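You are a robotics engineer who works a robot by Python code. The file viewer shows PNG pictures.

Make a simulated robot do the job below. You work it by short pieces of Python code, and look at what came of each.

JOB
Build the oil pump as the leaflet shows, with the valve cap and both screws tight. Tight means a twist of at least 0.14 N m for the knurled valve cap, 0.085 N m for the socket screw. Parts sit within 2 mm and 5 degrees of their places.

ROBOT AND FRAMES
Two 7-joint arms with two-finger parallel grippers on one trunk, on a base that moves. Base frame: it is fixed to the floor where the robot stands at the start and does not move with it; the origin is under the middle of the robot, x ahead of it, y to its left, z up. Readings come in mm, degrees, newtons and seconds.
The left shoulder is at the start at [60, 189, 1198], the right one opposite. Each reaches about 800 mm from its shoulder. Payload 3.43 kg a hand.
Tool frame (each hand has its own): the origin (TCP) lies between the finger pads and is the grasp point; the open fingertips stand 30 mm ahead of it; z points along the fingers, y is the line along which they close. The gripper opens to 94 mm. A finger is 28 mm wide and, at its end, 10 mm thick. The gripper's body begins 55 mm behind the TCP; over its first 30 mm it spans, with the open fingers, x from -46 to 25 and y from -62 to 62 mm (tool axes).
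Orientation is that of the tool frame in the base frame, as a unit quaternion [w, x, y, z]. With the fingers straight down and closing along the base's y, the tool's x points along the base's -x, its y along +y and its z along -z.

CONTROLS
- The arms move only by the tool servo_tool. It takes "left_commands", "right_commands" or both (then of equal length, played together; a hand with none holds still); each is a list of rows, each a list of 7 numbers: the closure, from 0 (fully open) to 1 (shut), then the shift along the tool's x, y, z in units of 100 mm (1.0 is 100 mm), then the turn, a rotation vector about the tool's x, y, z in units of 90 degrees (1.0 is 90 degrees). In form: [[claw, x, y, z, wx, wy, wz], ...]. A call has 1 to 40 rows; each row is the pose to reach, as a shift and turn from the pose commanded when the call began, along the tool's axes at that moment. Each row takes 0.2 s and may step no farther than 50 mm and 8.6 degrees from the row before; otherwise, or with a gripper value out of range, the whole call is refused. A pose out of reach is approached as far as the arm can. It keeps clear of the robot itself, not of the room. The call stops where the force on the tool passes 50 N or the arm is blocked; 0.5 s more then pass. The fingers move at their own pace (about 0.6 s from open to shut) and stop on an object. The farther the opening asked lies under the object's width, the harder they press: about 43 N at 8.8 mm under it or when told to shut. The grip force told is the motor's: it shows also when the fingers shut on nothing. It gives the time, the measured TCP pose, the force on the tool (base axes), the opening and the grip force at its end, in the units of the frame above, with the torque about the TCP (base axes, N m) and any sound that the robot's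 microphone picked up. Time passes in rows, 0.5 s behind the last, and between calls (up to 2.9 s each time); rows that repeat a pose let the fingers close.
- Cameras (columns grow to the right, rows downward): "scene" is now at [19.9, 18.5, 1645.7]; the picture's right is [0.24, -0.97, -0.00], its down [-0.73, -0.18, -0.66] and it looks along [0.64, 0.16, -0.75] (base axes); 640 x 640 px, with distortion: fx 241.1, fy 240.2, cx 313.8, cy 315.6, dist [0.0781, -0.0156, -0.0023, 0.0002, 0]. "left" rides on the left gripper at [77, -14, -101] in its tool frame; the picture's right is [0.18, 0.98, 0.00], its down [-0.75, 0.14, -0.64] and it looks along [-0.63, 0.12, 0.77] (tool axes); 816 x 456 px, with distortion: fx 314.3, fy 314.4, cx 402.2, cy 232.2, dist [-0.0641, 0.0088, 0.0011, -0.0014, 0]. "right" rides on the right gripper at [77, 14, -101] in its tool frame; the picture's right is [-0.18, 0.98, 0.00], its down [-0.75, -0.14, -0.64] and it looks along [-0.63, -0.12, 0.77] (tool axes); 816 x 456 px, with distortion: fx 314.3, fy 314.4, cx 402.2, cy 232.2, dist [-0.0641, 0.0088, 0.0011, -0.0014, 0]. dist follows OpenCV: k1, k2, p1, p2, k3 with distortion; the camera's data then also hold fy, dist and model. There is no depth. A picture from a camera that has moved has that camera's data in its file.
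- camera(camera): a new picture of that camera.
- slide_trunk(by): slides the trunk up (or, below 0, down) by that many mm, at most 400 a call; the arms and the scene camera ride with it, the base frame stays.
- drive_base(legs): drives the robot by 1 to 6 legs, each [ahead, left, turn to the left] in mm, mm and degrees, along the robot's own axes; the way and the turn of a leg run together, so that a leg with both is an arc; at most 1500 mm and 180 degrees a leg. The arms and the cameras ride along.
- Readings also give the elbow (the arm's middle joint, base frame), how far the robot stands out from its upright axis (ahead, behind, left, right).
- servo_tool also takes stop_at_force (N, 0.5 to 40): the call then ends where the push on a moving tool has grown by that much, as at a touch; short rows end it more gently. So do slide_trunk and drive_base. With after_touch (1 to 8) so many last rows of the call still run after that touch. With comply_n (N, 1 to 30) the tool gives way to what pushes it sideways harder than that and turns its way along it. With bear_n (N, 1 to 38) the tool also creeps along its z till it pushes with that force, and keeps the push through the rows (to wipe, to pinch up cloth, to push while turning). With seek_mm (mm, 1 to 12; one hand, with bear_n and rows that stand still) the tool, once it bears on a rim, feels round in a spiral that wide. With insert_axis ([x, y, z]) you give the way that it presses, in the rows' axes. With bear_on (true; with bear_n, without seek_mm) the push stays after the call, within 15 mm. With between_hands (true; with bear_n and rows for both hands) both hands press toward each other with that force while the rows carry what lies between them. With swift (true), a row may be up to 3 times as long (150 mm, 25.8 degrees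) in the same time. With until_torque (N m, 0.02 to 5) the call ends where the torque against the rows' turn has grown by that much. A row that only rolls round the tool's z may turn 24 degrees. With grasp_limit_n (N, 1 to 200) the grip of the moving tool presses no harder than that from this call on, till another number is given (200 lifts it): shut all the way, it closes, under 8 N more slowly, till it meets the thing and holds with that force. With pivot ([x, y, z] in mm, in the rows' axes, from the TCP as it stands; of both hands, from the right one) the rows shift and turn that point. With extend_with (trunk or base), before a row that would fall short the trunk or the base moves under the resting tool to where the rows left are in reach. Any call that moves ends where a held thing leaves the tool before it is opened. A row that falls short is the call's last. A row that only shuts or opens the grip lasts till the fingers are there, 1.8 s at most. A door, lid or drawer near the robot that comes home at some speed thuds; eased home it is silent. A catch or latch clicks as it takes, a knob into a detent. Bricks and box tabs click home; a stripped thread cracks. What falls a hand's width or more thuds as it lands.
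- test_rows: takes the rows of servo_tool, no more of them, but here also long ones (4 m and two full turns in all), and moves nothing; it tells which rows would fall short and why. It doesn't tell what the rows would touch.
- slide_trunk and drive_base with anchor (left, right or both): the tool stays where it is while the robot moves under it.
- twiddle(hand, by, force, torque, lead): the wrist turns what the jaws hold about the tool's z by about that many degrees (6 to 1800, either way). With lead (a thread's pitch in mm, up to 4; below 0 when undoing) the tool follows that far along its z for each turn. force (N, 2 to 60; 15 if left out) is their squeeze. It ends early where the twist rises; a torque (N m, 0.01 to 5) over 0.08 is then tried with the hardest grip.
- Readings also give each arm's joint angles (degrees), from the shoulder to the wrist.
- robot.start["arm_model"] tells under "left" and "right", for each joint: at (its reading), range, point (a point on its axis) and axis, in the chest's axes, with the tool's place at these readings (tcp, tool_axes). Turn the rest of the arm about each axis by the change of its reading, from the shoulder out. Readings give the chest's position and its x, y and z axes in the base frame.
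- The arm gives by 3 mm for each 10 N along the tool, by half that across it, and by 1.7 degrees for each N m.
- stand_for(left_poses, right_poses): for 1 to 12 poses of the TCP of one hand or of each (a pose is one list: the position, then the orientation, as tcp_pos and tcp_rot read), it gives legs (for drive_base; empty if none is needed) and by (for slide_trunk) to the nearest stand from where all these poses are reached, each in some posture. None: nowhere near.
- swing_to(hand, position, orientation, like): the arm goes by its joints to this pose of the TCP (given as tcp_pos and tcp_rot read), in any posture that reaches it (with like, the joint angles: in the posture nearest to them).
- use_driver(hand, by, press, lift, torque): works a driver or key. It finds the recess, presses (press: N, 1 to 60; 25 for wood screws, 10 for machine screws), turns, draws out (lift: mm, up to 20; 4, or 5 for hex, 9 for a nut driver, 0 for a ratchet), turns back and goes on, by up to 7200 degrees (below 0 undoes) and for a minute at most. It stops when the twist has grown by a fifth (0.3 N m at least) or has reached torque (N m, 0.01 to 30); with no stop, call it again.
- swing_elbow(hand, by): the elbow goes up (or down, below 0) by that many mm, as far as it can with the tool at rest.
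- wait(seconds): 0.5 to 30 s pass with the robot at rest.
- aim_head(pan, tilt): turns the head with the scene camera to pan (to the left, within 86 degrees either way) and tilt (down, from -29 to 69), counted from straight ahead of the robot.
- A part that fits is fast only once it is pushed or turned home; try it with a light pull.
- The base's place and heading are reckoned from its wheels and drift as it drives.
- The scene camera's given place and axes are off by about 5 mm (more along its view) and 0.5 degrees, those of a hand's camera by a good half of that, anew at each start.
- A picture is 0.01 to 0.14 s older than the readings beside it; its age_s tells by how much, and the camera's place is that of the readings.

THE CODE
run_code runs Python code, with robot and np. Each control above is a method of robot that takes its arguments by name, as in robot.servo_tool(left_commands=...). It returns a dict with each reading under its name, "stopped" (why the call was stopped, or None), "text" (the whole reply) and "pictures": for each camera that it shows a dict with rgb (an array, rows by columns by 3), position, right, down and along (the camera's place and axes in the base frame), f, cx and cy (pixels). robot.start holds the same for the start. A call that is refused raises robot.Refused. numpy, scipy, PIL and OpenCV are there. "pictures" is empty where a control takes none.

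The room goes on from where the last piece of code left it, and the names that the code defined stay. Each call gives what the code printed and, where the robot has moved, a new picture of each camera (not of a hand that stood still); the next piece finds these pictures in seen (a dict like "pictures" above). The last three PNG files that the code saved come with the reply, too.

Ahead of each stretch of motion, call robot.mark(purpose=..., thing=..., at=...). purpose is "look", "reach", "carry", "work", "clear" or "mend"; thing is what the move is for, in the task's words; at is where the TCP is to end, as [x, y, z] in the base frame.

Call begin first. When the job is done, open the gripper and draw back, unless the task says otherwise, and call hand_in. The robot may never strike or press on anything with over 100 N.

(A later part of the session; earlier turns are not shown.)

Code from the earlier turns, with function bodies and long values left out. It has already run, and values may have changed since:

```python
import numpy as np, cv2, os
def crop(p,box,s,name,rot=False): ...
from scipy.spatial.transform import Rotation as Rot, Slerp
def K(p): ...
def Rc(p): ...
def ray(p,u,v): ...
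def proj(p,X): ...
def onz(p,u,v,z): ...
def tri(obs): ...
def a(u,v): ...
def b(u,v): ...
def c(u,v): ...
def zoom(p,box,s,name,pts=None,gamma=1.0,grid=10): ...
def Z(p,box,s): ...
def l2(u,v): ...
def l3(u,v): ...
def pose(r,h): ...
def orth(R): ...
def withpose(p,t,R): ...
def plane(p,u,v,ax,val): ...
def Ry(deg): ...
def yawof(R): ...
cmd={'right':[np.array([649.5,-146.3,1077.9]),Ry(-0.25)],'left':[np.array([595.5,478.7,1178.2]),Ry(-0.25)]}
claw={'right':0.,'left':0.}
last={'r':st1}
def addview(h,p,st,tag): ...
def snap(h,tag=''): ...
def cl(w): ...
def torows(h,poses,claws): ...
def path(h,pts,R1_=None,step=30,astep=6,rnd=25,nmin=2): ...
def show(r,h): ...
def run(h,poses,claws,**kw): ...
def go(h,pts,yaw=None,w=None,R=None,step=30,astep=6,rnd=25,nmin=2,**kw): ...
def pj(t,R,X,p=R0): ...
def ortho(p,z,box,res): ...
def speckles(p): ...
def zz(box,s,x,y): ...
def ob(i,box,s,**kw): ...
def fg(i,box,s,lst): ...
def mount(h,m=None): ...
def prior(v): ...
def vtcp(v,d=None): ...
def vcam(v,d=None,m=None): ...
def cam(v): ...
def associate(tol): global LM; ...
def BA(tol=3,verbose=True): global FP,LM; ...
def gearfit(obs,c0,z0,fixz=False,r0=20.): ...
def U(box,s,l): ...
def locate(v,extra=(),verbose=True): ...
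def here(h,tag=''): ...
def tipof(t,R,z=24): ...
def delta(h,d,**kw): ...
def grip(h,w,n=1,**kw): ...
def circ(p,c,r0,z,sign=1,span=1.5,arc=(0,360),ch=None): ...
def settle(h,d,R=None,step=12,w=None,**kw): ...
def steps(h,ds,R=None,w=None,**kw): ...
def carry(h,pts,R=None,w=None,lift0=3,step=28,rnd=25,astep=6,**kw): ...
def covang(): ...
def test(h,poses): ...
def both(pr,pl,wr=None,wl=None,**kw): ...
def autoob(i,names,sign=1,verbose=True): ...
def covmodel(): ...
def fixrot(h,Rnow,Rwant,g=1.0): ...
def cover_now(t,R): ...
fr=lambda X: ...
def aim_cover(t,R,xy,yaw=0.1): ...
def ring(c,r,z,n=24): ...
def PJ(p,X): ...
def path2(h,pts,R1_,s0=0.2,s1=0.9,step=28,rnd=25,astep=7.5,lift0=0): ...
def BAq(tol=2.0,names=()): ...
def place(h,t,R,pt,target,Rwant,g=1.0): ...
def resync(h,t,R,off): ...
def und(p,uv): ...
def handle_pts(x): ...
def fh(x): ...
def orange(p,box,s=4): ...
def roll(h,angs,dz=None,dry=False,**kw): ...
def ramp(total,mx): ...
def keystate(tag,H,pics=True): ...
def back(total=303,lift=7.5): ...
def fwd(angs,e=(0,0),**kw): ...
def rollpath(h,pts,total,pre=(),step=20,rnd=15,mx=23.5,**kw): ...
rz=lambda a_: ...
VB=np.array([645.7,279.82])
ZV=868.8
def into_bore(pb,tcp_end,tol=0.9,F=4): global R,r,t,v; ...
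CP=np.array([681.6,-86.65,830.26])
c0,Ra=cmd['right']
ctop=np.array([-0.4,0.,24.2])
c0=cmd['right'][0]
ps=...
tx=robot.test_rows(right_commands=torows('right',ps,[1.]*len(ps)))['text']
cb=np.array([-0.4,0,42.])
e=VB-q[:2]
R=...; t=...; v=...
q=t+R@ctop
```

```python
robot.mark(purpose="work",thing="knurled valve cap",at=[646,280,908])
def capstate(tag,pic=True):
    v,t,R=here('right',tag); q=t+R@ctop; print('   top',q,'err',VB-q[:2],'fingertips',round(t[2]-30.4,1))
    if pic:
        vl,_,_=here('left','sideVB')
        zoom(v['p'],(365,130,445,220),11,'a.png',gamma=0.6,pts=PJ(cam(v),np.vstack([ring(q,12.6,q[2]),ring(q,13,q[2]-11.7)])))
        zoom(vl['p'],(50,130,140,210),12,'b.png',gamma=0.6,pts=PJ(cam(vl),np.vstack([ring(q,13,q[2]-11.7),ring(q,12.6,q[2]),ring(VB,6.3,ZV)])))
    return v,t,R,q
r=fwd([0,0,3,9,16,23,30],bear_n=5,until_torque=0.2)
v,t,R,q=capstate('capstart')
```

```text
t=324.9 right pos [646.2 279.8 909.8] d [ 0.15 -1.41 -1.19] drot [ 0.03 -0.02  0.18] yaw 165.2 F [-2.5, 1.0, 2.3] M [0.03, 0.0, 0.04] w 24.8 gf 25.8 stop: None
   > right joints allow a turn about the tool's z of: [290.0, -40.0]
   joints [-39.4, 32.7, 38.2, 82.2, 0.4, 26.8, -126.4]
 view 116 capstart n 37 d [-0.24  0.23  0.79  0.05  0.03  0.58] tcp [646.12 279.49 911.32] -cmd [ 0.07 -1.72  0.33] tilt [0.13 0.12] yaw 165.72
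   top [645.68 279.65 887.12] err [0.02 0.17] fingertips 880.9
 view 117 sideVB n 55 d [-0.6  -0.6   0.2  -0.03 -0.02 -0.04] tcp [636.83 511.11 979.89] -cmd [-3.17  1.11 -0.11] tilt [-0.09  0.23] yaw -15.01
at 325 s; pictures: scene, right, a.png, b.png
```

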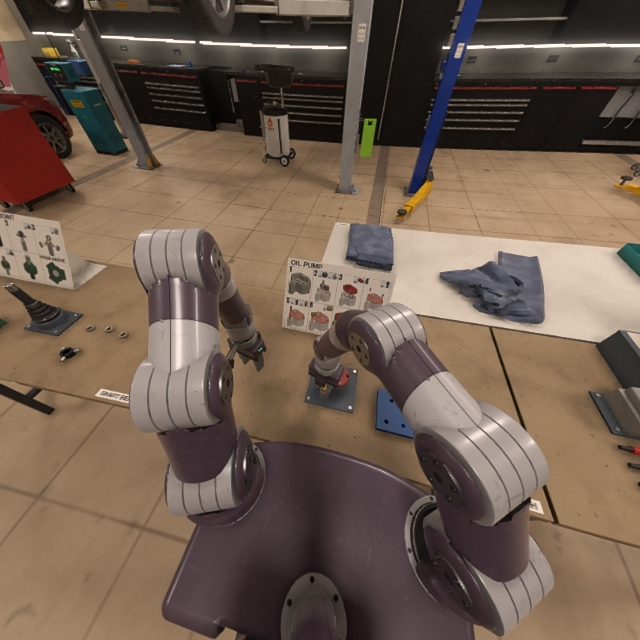

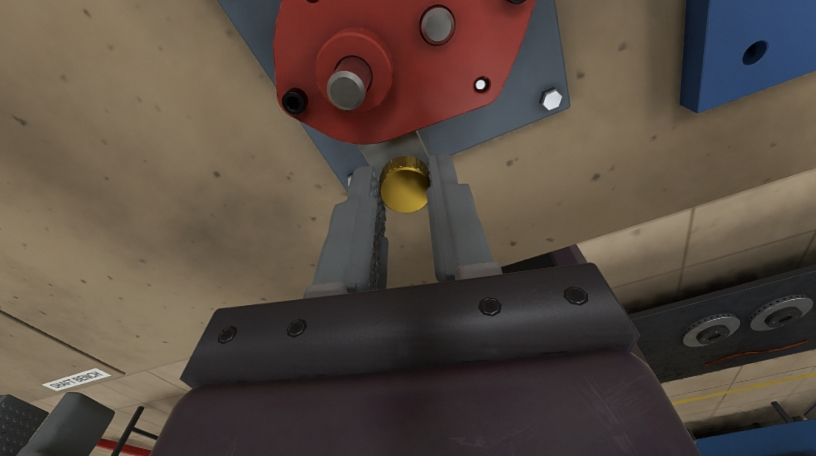

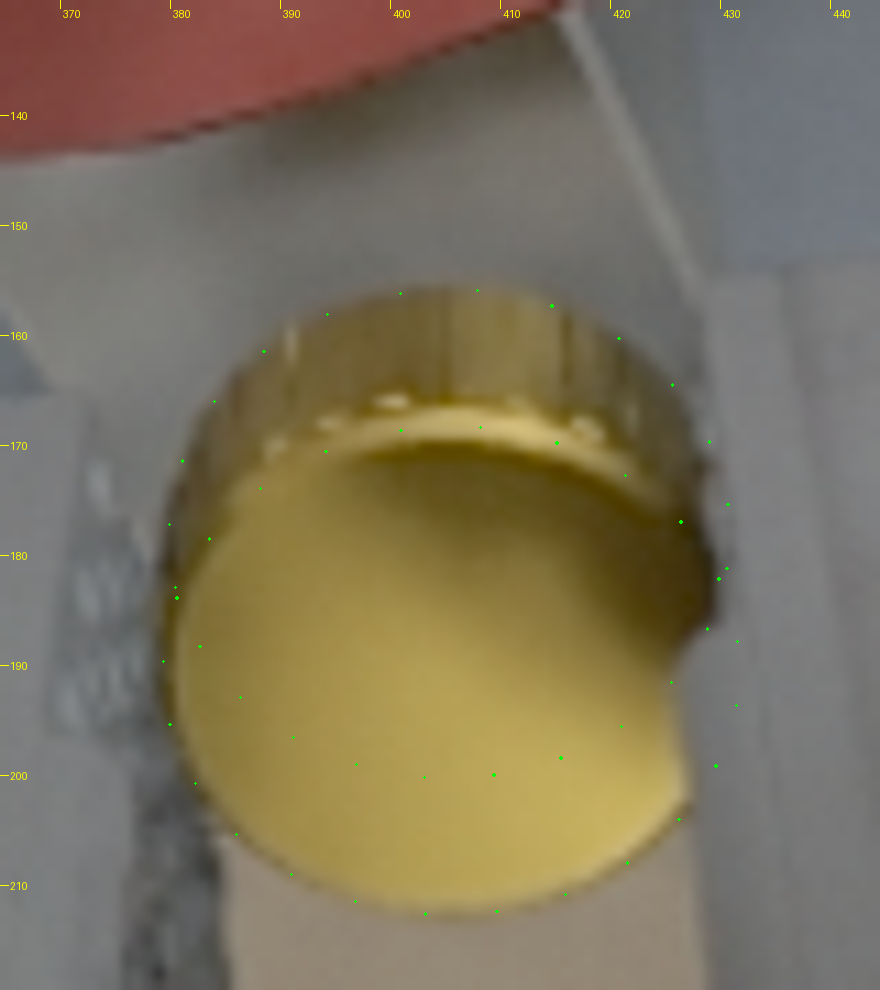

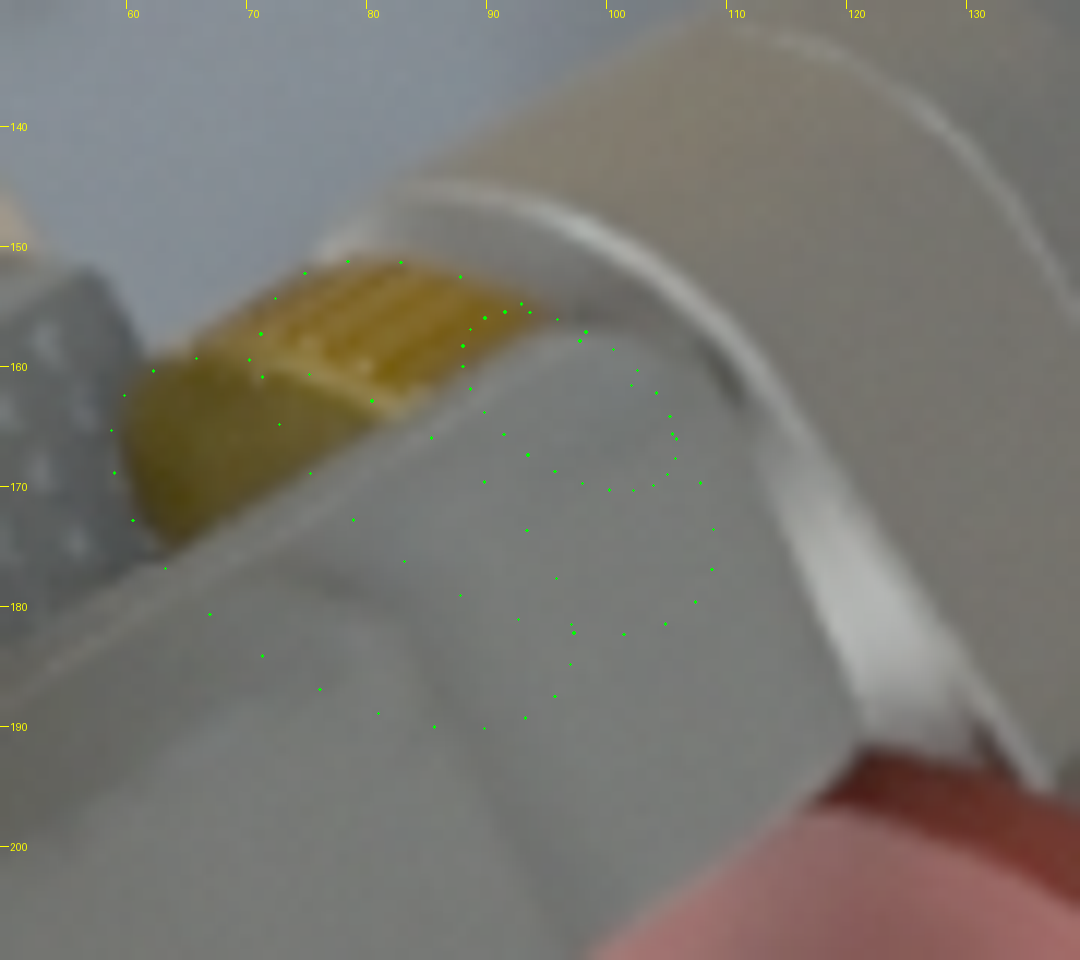

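```python
r=fwd([6]+list(6+np.array(ramp(279,18))),e=(-0.5,0.1),bear_n=5,until_torque=0.16)
v,t,R,q=capstate('cap1')
```

```text
t=328.9 right pos [645.8 279.7 910. ] d [ 0.25 -1.61 -0.99] drot [ 0.06 -0.16  0.  ] yaw -120.0 F [-1.4, 0.1, 2.7] M [0.05, -0.03, 0.01] w 24.8 gf 25.9 stop: None
   > right joints allow a turn about the tool's z of: [10.0, -330.0]
   joints [-39.5, 33.3, 37.5, 82.7, 0.3, 26.4, 158.9]
 view 118 cap1 n 26 d [ 0.    0.57  0.06 -0.01  0.07  0.58] tcp [646.05 280.05 910.12] -cmd [ 0.5  -1.26 -0.86] tilt [0.15 0.06] yaw -119.42
   top [645.82 279.77 885.92] err [-0.12  0.05] fingertips 879.7
 view 119 sideVB n 54 d [-0.66 -0.63  0.3  -0.03 -0.02 -0.04] tcp [636.71 511.07 979.99] -cmd [-3.29  1.07 -0.01] tilt [-0.09  0.23] yaw -15.02
at 329 s; pictures: scene, right, a.png, b.png
```

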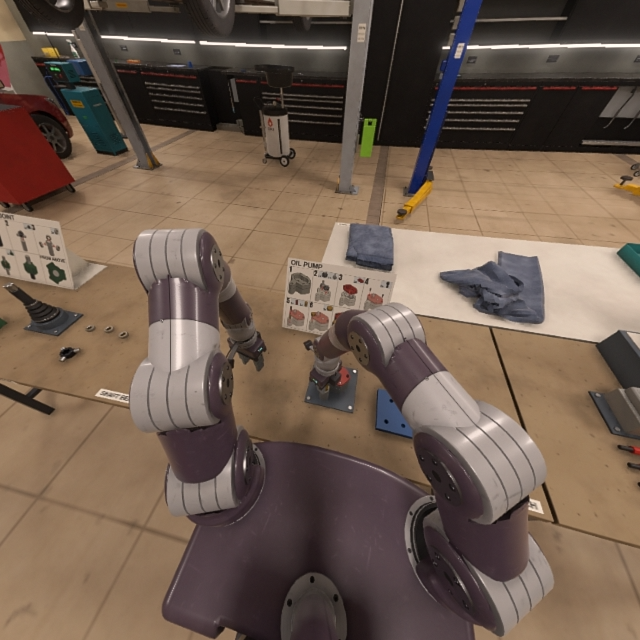

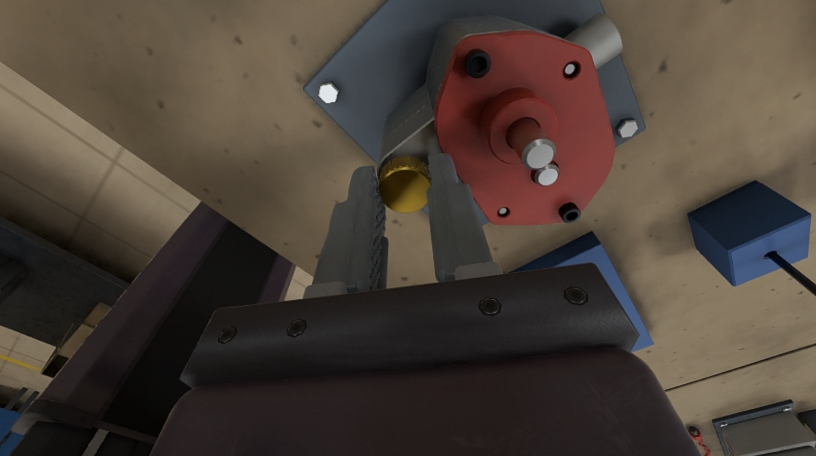

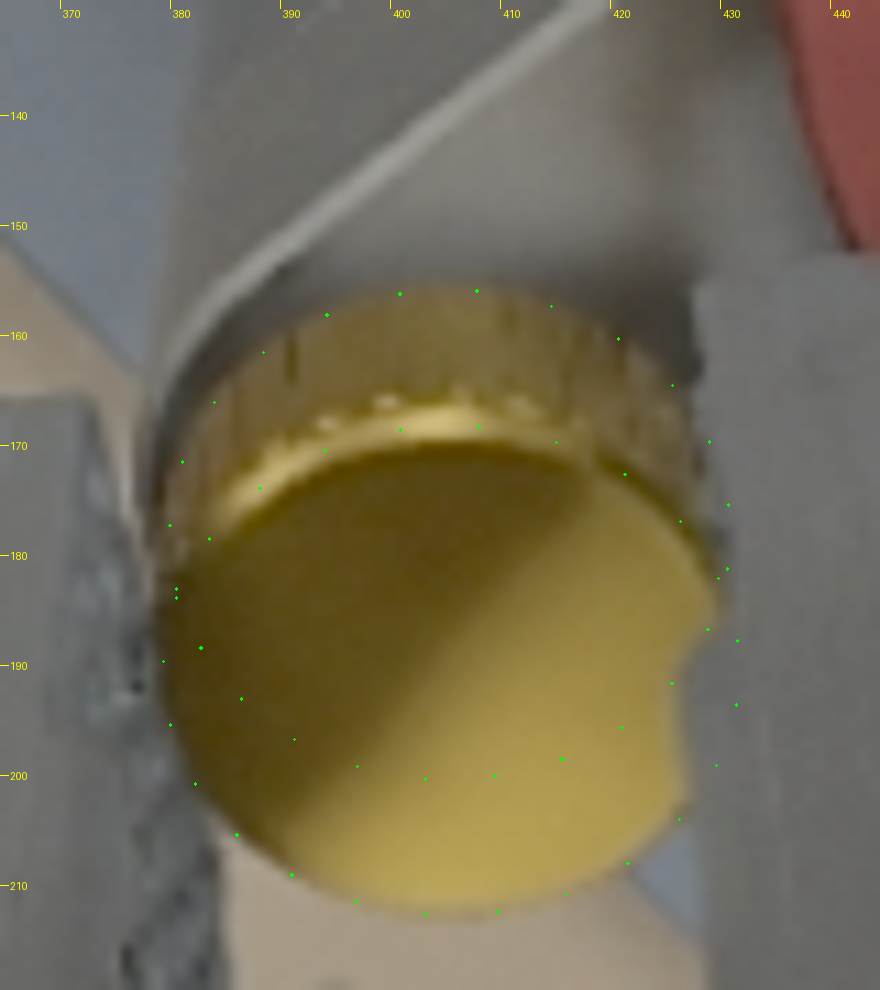

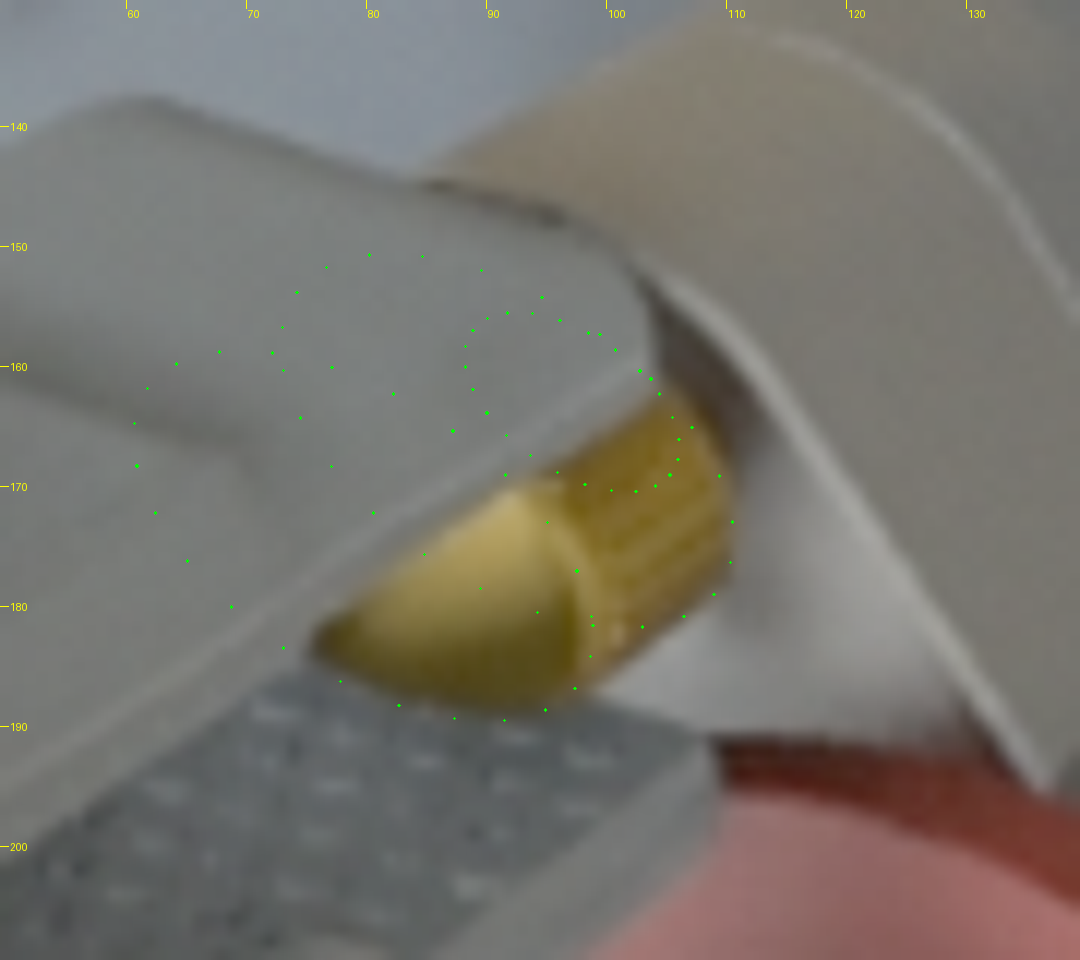

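```python
def capback(total,up,relax=1.0,w=33):
    h='right'; a_=[0,0,-8]+list(-8+np.array(ramp(-(total-8),23.5))); dz=[-relax,-relax]+[-relax-up]*(len(a_)-2); cs=[1.]+[cl(w)]*(len(a_)-1)
    r=robot.servo_tool(right_commands=[[c_,0.,0.,z/100,0.,0.,float(x)/90] for c_,z,x in zip(cs,dz,a_)]); last['r']=r
    cmd[h]=[cmd[h][0],cmd[h][1]@rz(-total)]; claw[h]=cl(w); show(r,h); print('   joints',r[h+'_joint angles']); return r
def capgrip(zwant,limit=30):
    v,t,R=here('right','capopen'); e=np.r_[VB-tipof(t,R,28)[:2],zwant-t[2]]; print('   e',e)
    e=np.where(abs(e)>[.4,.4,.45],0.55*e,0); c0,Ra=cmd['right']
    rows=([(c0+e,Ra)] if np.any(e) else [])+[(c0+e,Ra)]
    r=run('right',rows,[claw['right']]*(len(rows)-1)+[1.],grasp_limit_n=limit)
    v,t,R=here('right','capgrip'); return r,v,t,R
ztop=q[2]
for k in range(2):
    r=capback(318,910.4-t[2])
    if r['stopped']: break
    r,v,t,R=capgrip(910.4); ctop=R.T@(np.r_[VB,ztop]-t); print('   ctop',ctop)
    if t[2]<909.4 or ctop[2]>27.5 or not 24<r['right_grip_width']<26: break
    r=fwd([5]+list(5+np.array(ramp(313,19))),bear_n=4,until_torque=0.16)
    v,t,R,q=capstate('capfw'); dz=ztop-q[2]; ztop=q[2]; print('   sank',dz)
    if r['stopped'] or dz<0.8: break
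```

```text
t=333.1 right pos [645.6 280.9 910.2] d [ 0.05 -0.41 -0.79] drot [-0.06 -0.35  0.19] yaw -161.8 F [-0.3, 0.0, 1.1] M [0.05, 0.04, -0.01] w 32.9 gf 0.0 stop: None
   > right joints allow a turn about the tool's z of: [330.0, -10.0]
   joints [-39.7, 33.3, 37.1, 83.3, -0.3, 26.0, -158.6]
 view 120 capopen n 28 d [ 0.5  -0.21 -0.15  0.07  0.02 -0.35] tcp [645.76 279.87 910.12] -cmd [ 0.21 -1.44 -0.87] tilt [ 0.08 -0.17] yaw -162.15
   e [-0.14 -0.09  0.28]
t=333.9 right pos [646.6 279.7 909.6] d [ 1.05 -1.61 -1.39] drot [-0.2  -0.25  0.19] yaw -161.8 F [0.6, -1.5, 1.9] M [-0.01, 0.01, -0.02] w 24.3 gf 28.7 stop: None
   > right joints allow a turn about the tool's z of: [330.0, -10.0]
 view 121 capgrip n 30 d [-0.03  0.45  0.4   0.09 -0.01  0.02] tcp [645.86 279.62 910.4 ] -cmd [ 0.31 -1.69 -0.59] tilt [-0.02 -0.11] yaw -161.79
   ctop [-0.13 -0.26 24.48]
t=338.2 right pos [646.5 280.4 908.6] d [ 0.95 -0.91 -2.39] drot [-0.24 -0.33 -0.16] yaw -120.2 F [-0.3, -2.5, 6.3] M [-0.08, 0.02, 0.02] w 24.4 gf 28.1 stop: None
   > right joints allow a turn about the tool's z of: [10.0, -330.0]
   joints [-39.8, 33.9, 36.8, 83.3, -0.7, 25.9, 160.2]
 view 122 capfw n 28 d [-0.54  0.19 -0.25  0.02  0.    0.17] tcp [645.88 280.07 908.77] -cmd [ 0.33 -1.24 -2.22] tilt [-0.13 -0.24] yaw -119.90
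   top [645.7  280.03 884.29] err [ 0.   -0.21] fingertips 878.4
 view 123 sideVB n 55 d [-0.66 -0.54  0.23 -0.01 -0.03 -0.04] tcp [636.53 510.63 980.22] -cmd [-3.47  0.63  0.22] tilt [-0.06  0.21] yaw -15.02
   sank 1.6305782483501616
t=342.3 right pos [645.9 279.6 909.9] d [ 0.35 -1.71 -1.09] drot [-0.23 -0.02  0.19] yaw -161.8 F [0.2, 0.4, -0.3] M [0.0, 0.0, 0.02] w 33.2 gf 0.0 stop: None
   > right joints allow a turn about the tool's z of: [330.0, -10.0]
   joints [-39.6, 34.0, 36.1, 83.7, -0.2, 26.2, -158.6]
 view 124 capopen n 28 d [ 0.82  0.99  0.12  0.07 -0.05 -0.31] tcp [645.98 280.06 909.96] -cmd [ 0.43 -1.25 -1.03] tilt [-0.07 -0.01] yaw -162.16
   e [-0.29 -0.21  0.44]
t=343.6 right pos [646.  279.4 910.1] d [ 0.45 -1.91 -0.89] drot [-0.06 -0.35 -0.05] yaw -162.1 F [-0.2, -1.6, 0.2] M [-0.03, -0.05, -0.02] w 24.5 gf 25.7 stop: None
   > right joints allow a turn about the tool's z of: [330.0, -10.0]
 view 125 capgrip n 30 d [ 0.27  0.13  0.38  0.01 -0.01  0.02] tcp [646.07 279.58 909.89] -cmd [ 0.52 -1.73 -1.09] tilt [ 0.02 -0.2 ] yaw -161.97
   ctop [-0.37 -0.36 25.6 ]
t=347.9 right pos [646.5 281.1 908. ] d [ 0.95 -0.21 -2.99] drot [-0.14 -0.28 -0.1 ] yaw -120.1 F [0.9, -3.5, 5.4] M [-0.05, 0.05, 0.03] w 24.5 gf 24.7 stop: None
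   > right joints allow a turn about the tool's z of: [10.0, -330.0]
   joints [-39.7, 34.4, 36.0, 83.7, -0.4, 25.9, 159.6]
 view 126 capfw n 25 d [ 0.17 -0.5   0.02  0.03  0.02  0.11] tcp [646.07 280.1  908.39] -cmd [ 0.52 -1.21 -2.59] tilt [-0.01 -0.1 ] yaw -119.89
   top [645.62 279.96 882.79] err [ 0.08 -0.14] fingertips 878.0
 view 127 sideVB n 54 d [-0.51 -0.6   0.21 -0.01 -0.02 -0.04] tcp [636.67 510.57 980.2 ] -cmd [-3.33  0.57  0.2 ] tilt [-0.06  0.22] yaw -15.02
   sank 1.5028823677798755
at 348 s; pictures: scene, a.png, b.png
```

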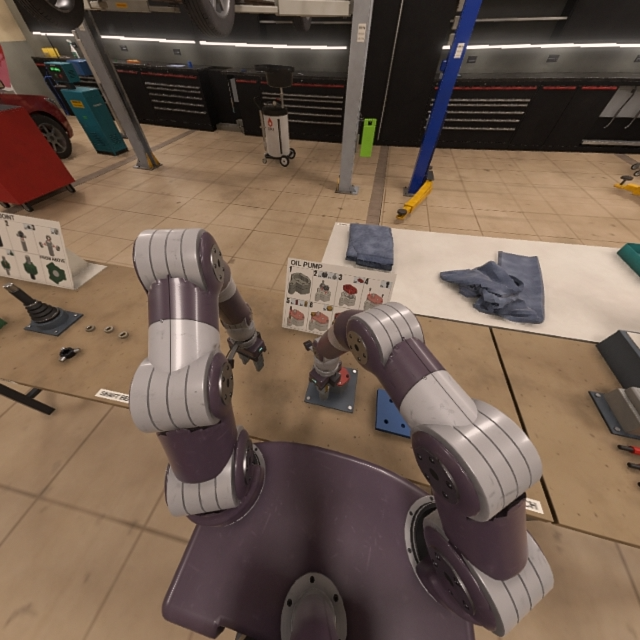

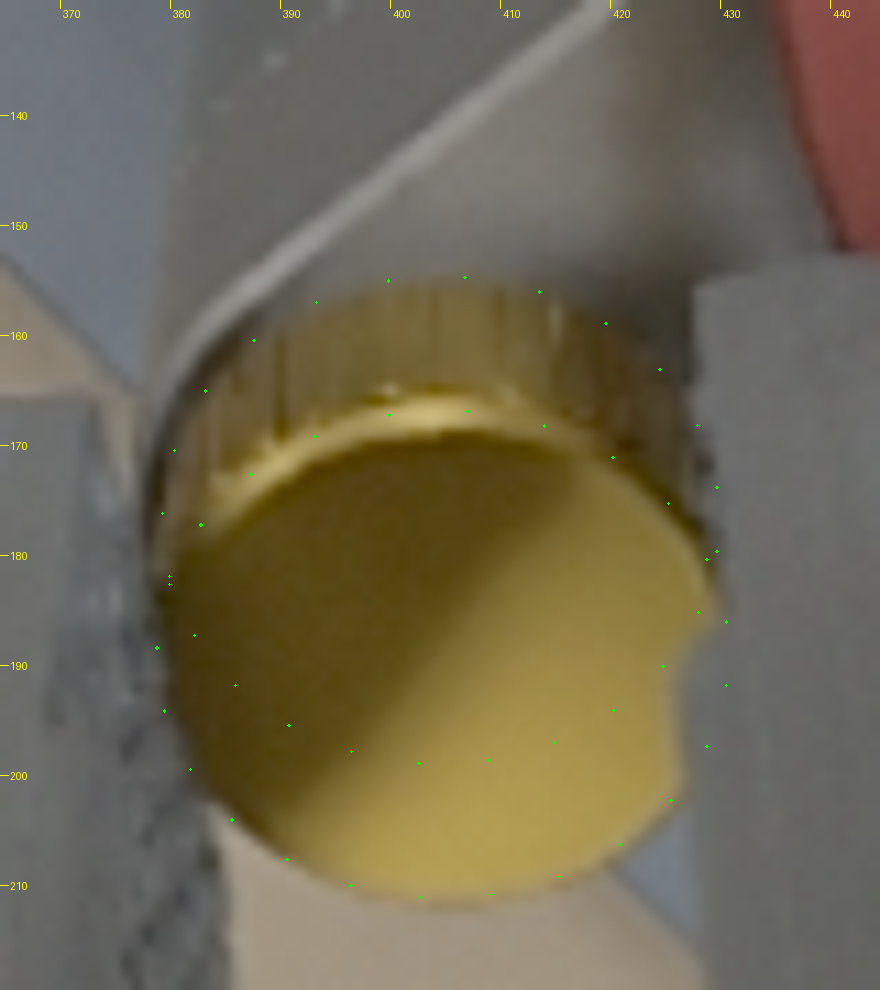

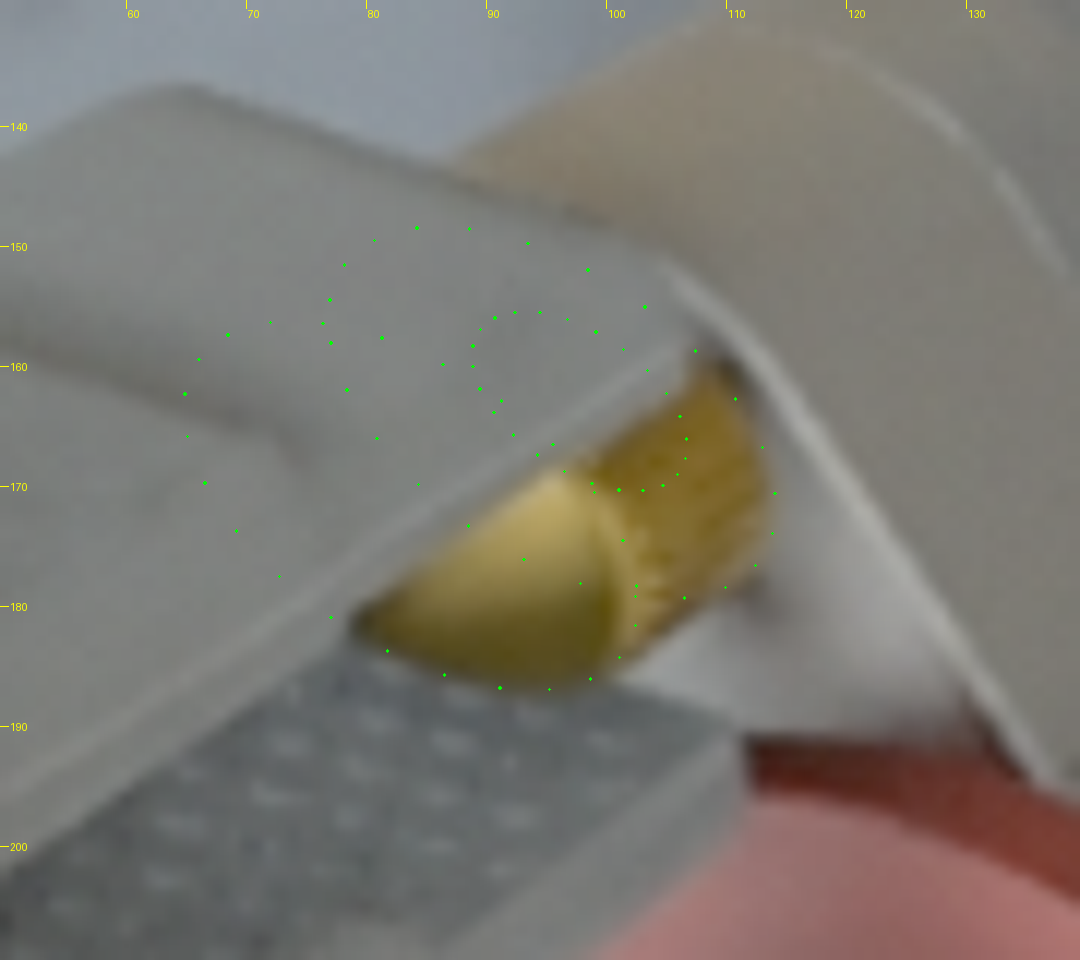

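```python
ztop=883.25
r=capback(318,910.2-t[2],relax=1.3)
if not r['stopped']:
    r,v,t,R=capgrip(910.1); ctop=R.T@(np.r_[VB,ztop]-t); print('   ctop',ctop)
    if t[2]>909.4 and ctop[2]<27.6 and 24<r['right_grip_width']<26:
        r=fwd(list(np.cumsum([5,10]+[18]*8+[15,14]+[10]*13)),e=(0,-0.5),bear_n=3.5,until_torque=0.16)
        v,t,R,q=capstate('capfw'); print('   sank',ztop-q[2])
```

```text
t=352.1 right pos [645.3 281.  909.5] d [-0.25 -0.31 -1.49] drot [-0.18 -0.36  0.3 ] yaw -161.7 F [-0.4, -1.0, 0.2] M [0.01, 0.01, 0.0] w 32.4 gf 0.0 stop: None
   > right joints allow a turn about the tool's z of: [330.0, -10.0]
   joints [-39.8, 34.0, 35.8, 84.2, -0.3, 25.8, -158.7]
 view 128 capopen n 30 d [ 0.25 -0.34  0.21  0.11  0.07 -0.28] tcp [645.7  280.33 910.37] -cmd [ 0.15 -0.98 -0.61] tilt [ 0.04 -0.14] yaw -161.96
   e [-0.07 -0.53 -0.27]
t=352.8 right pos [646.  280.4 910.9] d [ 0.45 -0.62 -0.09] drot [-0.31 -0.27  0.19] yaw -161.8 F [0.7, 0.1, 1.9] M [0.02, 0.03, 0.0] w 24.4 gf 24.7 stop: None
   > right joints allow a turn about the tool's z of: [330.0, -10.0]
 view 129 capgrip n 30 d [-0.08 -0.12  0.02  0.14 -0.   -0.02] tcp [645.94 279.57 910.59] -cmd [ 0.4  -1.45 -0.39] tilt [ 0.   -0.14] yaw -161.82
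   ctop [-0.22 -0.34 27.34]
t=355.3 right pos [646.1 278.8 909.5] d [ 0.55 -1.72 -1.49] drot [-0.29 -0.25 -0.  ] yaw 67.0 F [-1.2, 0.0, 0.1] M [-0.02, 0.05, -0.19] w 24.3 gf 25.1 stop: stopped in row 10 (right hand): the torque grew by the amount asked; the commanded pose is now the measured one
   > right joints allow a turn about the tool's z of: [200.0, -140.0]
   > stopped in row 10 (right hand): the torque grew by the amount asked; the commanded pose is now the measured one
   joints [-39.7, 34.1, 35.9, 84.0, -0.5, 26.0, -27.2]
 view 130 capfw n 26 d [-0.44  0.28 -0.53 -0.03  0.04 -0.01] tcp [645.11 279.24 909.51] -cmd [-0.44 -1.28 -1.47] tilt [-0.27 -0.05] yaw 67.06
   top [645.53 279.18 882.18] err [0.17 0.64] fingertips 879.1
 view 131 sideVB n 54 d [-0.56 -0.54  0.15 -0.02 -0.01 -0.04] tcp [636.82 510.92 980.03] -cmd [-3.18  0.92  0.03] tilt [-0.08  0.23] yaw -15.02
   sank 1.0749819586507101
at 355 s; pictures: scene, right, a.png, b.png
```

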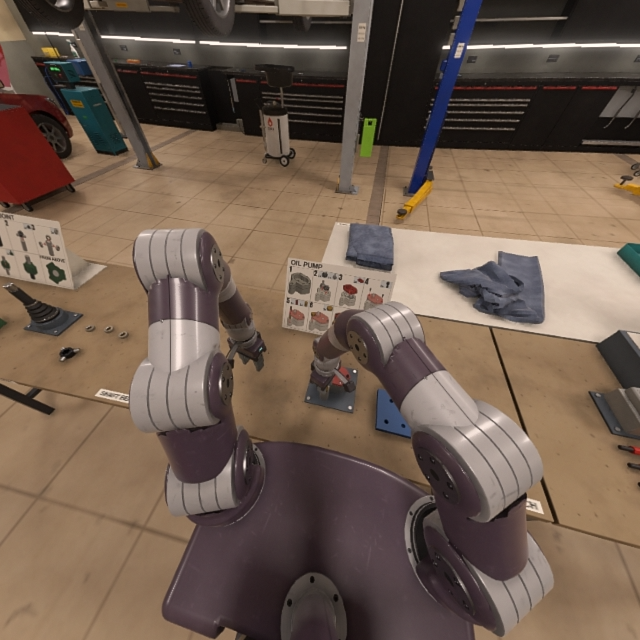

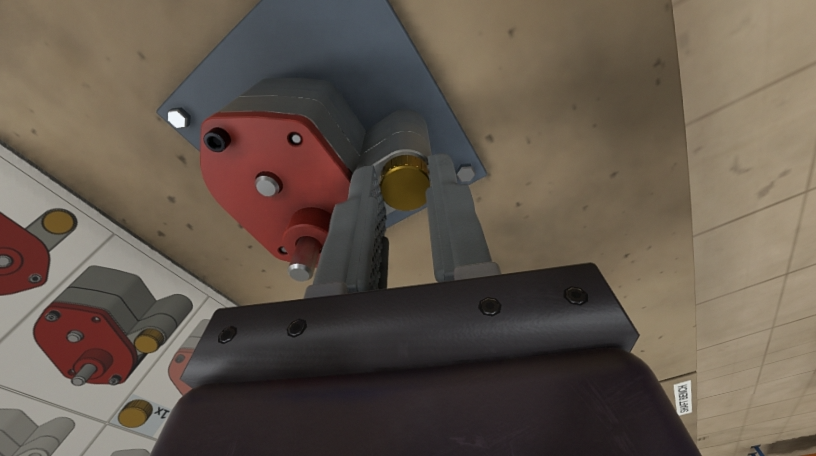

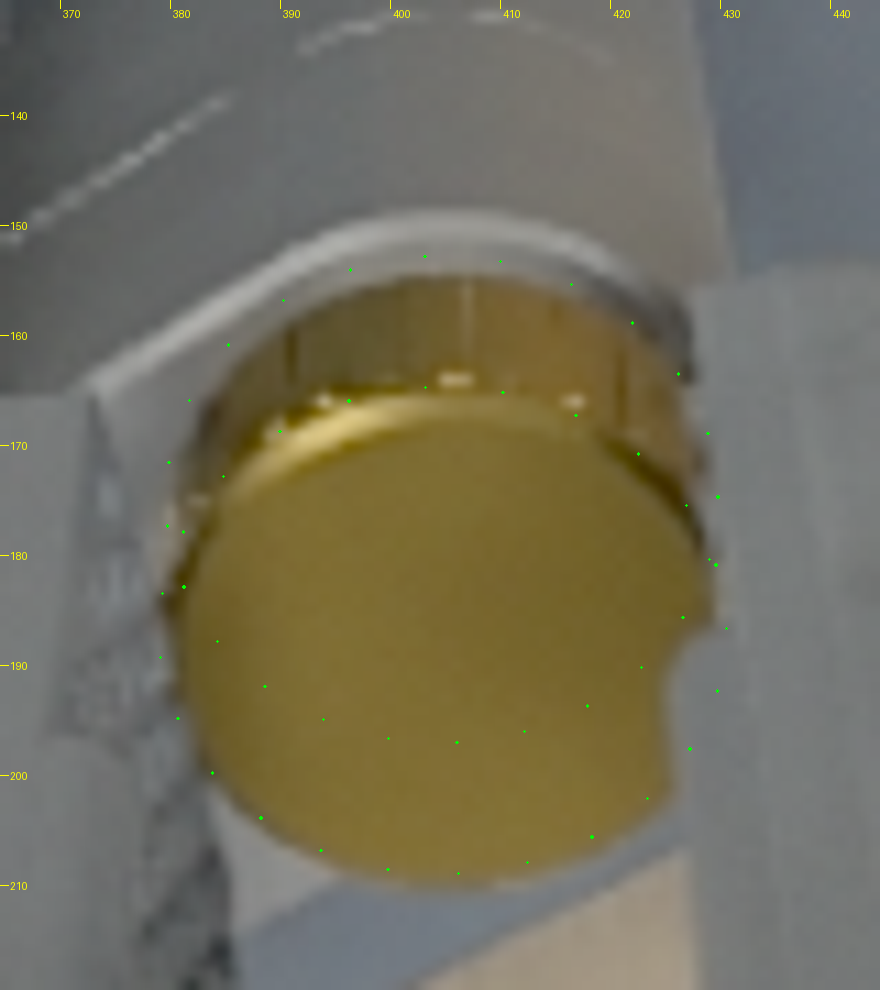

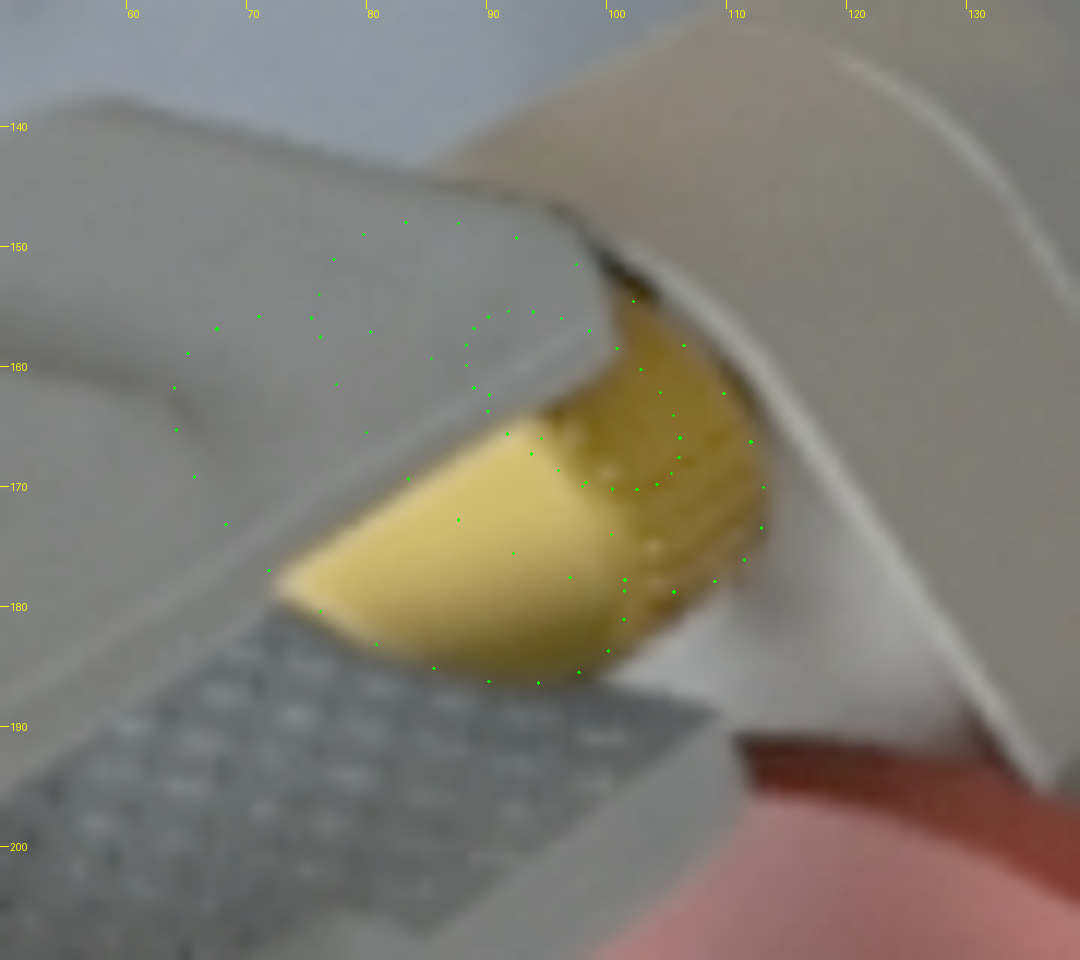

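```python
cmd['right']=[t.copy(),R.copy()]
r=fwd(list(np.arange(1,9)*1.25)+[10],bear_n=3.5,until_torque=0.7)
for k in range(2):
    rw=robot.wait(seconds=0.5); last['r']=rw; print(rw['time'],rw['right_moment'],rw['right_ft_force'],rw['right_joint angles'],rw['right_grip_width'])
v,t,R,q=capstate('captight')
```

```text
t=357.3 right pos [646.6 280.6 909.6] d [1.49 1.36 0.09] drot [-0.15  0.09  0.84] yaw 57.9 F [-2.2, 0.4, 3.4] M [-0.02, -0.01, 0.24] w 24.3 gf 25.5 stop: None
   > right joints allow a turn about the tool's z of: [190.0, -150.0]
   joints [-39.8, 34.4, 35.8, 83.7, -0.9, 26.3, -17.6]
357.8 [-0.01, -0.02, 0.22] [-0.1, 0.7, 2.2] [-39.8, 34.3, 35.8, 83.8, -1.0, 26.2, -17.5] 24.3
358.3 [0.03, -0.01, 0.18] [-1.4, 1.0, 2.2] [-39.8, 34.3, 35.8, 83.8, -1.0, 26.2, -17.5] 24.3
 view 132 captight n 28 d [-0.81 -0.89  0.03 -0.06  0.03  0.05] tcp [645.29 279.79 909.22] -cmd [ 0.18  0.55 -0.3 ] tilt [-0.5  -0.09] yaw 57.85
   top [645.73 279.55 881.88] err [-0.03  0.27] fingertips 878.8
 view 133 sideVB n 54 d [-0.6  -0.57  0.17 -0.03 -0.02 -0.04] tcp [636.68 510.99 980.06] -cmd [-3.32  0.99  0.06] tilt [-0.08  0.22] yaw -15.02
at 358 s; pictures: scene, right, a.png, b.png
```

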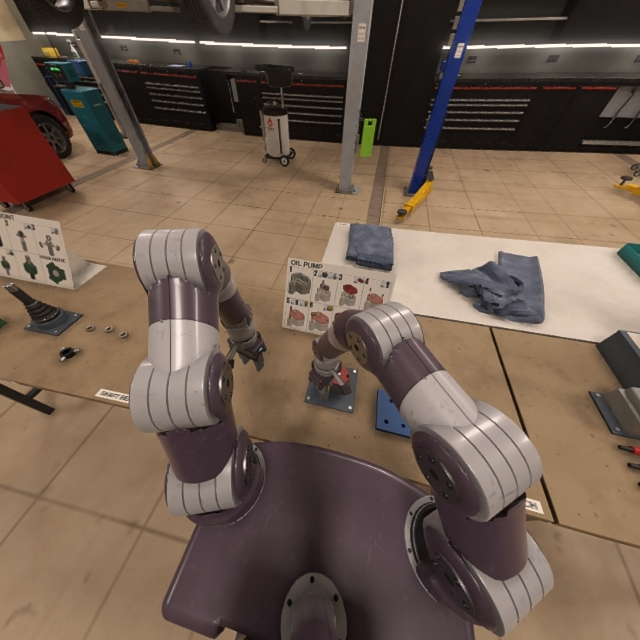

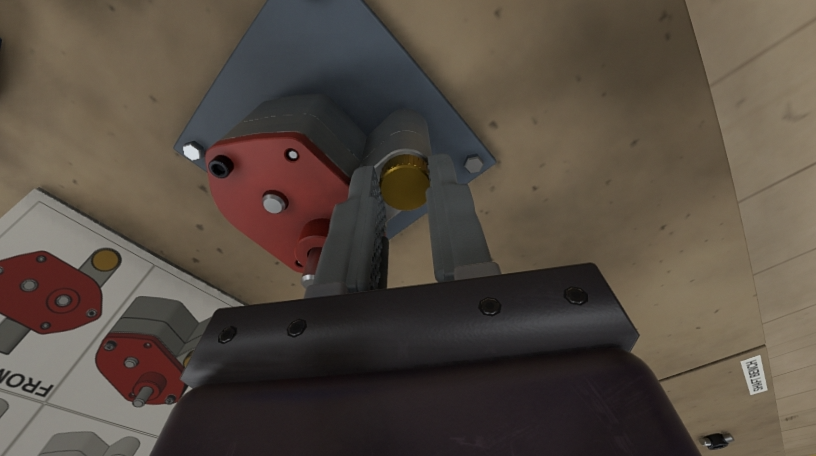

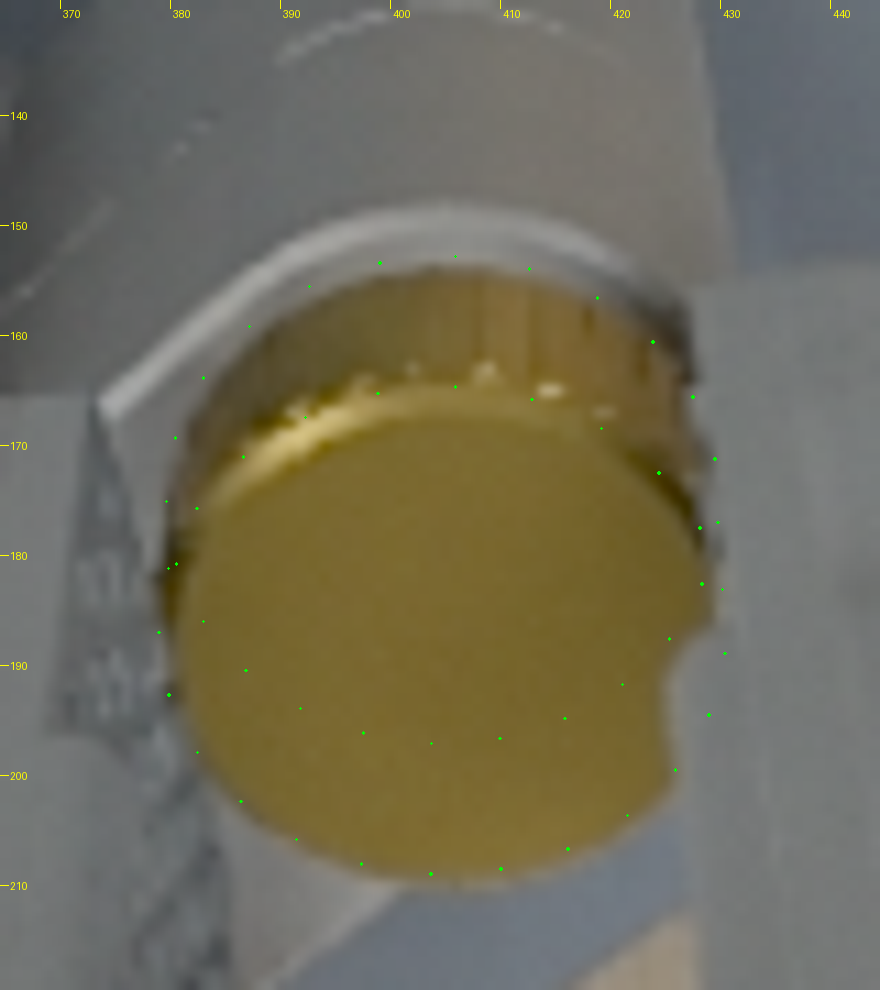

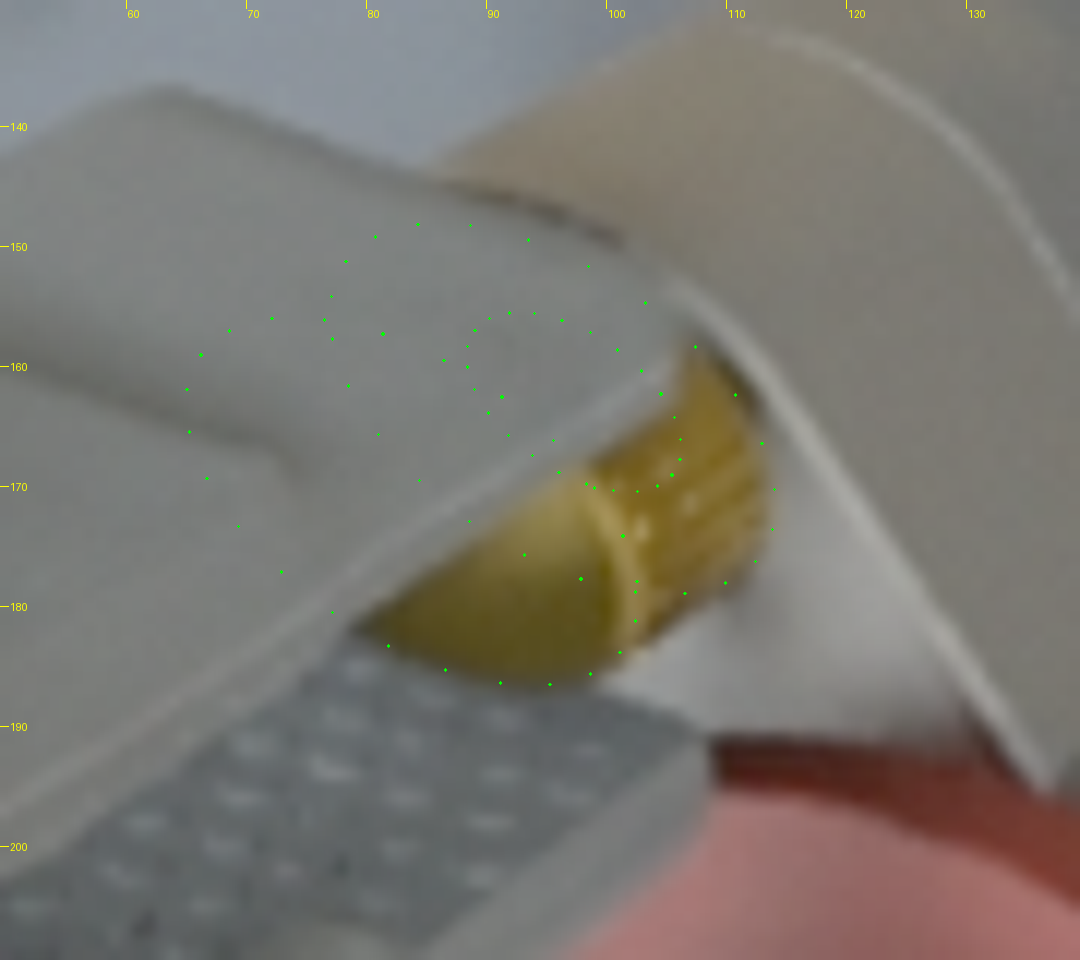

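```python
r=fwd([0]+list(np.arange(1,7)*1.2)+[7.2,7.2],e=(-0.3,0),bear_n=3.5,until_torque=0.6,grasp_limit_n=200)
for k in range(2):
    rw=robot.wait(seconds=0.5); last['r']=rw; print(rw['time'],rw['right_moment'],rw['right_ft_force'],rw['right_joint angles'],rw['right_grip_width'])
v,t,R,q=capstate('captight2')
```

```text
t=361.0 right pos [646.6 280.5 909.4] d [ 1.79  1.26 -0.11] drot [ 0.05 -0.3   0.71] yaw 50.6 F [2.4, 1.4, 1.8] M [0.01, -0.02, 0.3] w 24.1 gf 42.9 stop: None
   > right joints allow a turn about the tool's z of: [180.0, -160.0]
   joints [-39.8, 34.0, 36.1, 84.2, -0.9, 25.5, -10.4]
361.5 [0.02, -0.01, 0.31] [1.9, 0.4, 2.3] [-39.8, 33.9, 36.1, 84.2, -0.9, 25.4, -10.3] 24.1
362.0 [0.01, -0.02, 0.28] [2.5, 1.0, 2.2] [-39.8, 33.9, 36.1, 84.2, -1.0, 25.4, -10.2] 24.1
 view 134 captight2 n 39 d [-0.33 -0.18  0.09  0.    0.04  0.02] tcp [645.35 279.72 909.05] -cmd [ 0.54  0.48 -0.46] tilt [-0.16 -0.4 ] yaw 50.58
   top [645.94 279.6  881.72] err [-0.24  0.22] fingertips 878.7
 view 135 sideVB n 53 d [-0.59 -0.59  0.21 -0.02 -0.02 -0.04] tcp [636.89 510.97 980.  ] -cmd [-3.11  0.97 -0.  ] tilt [-0.08  0.23] yaw -15.01
at 362 s; pictures: scene, right, a.png, b.png
```

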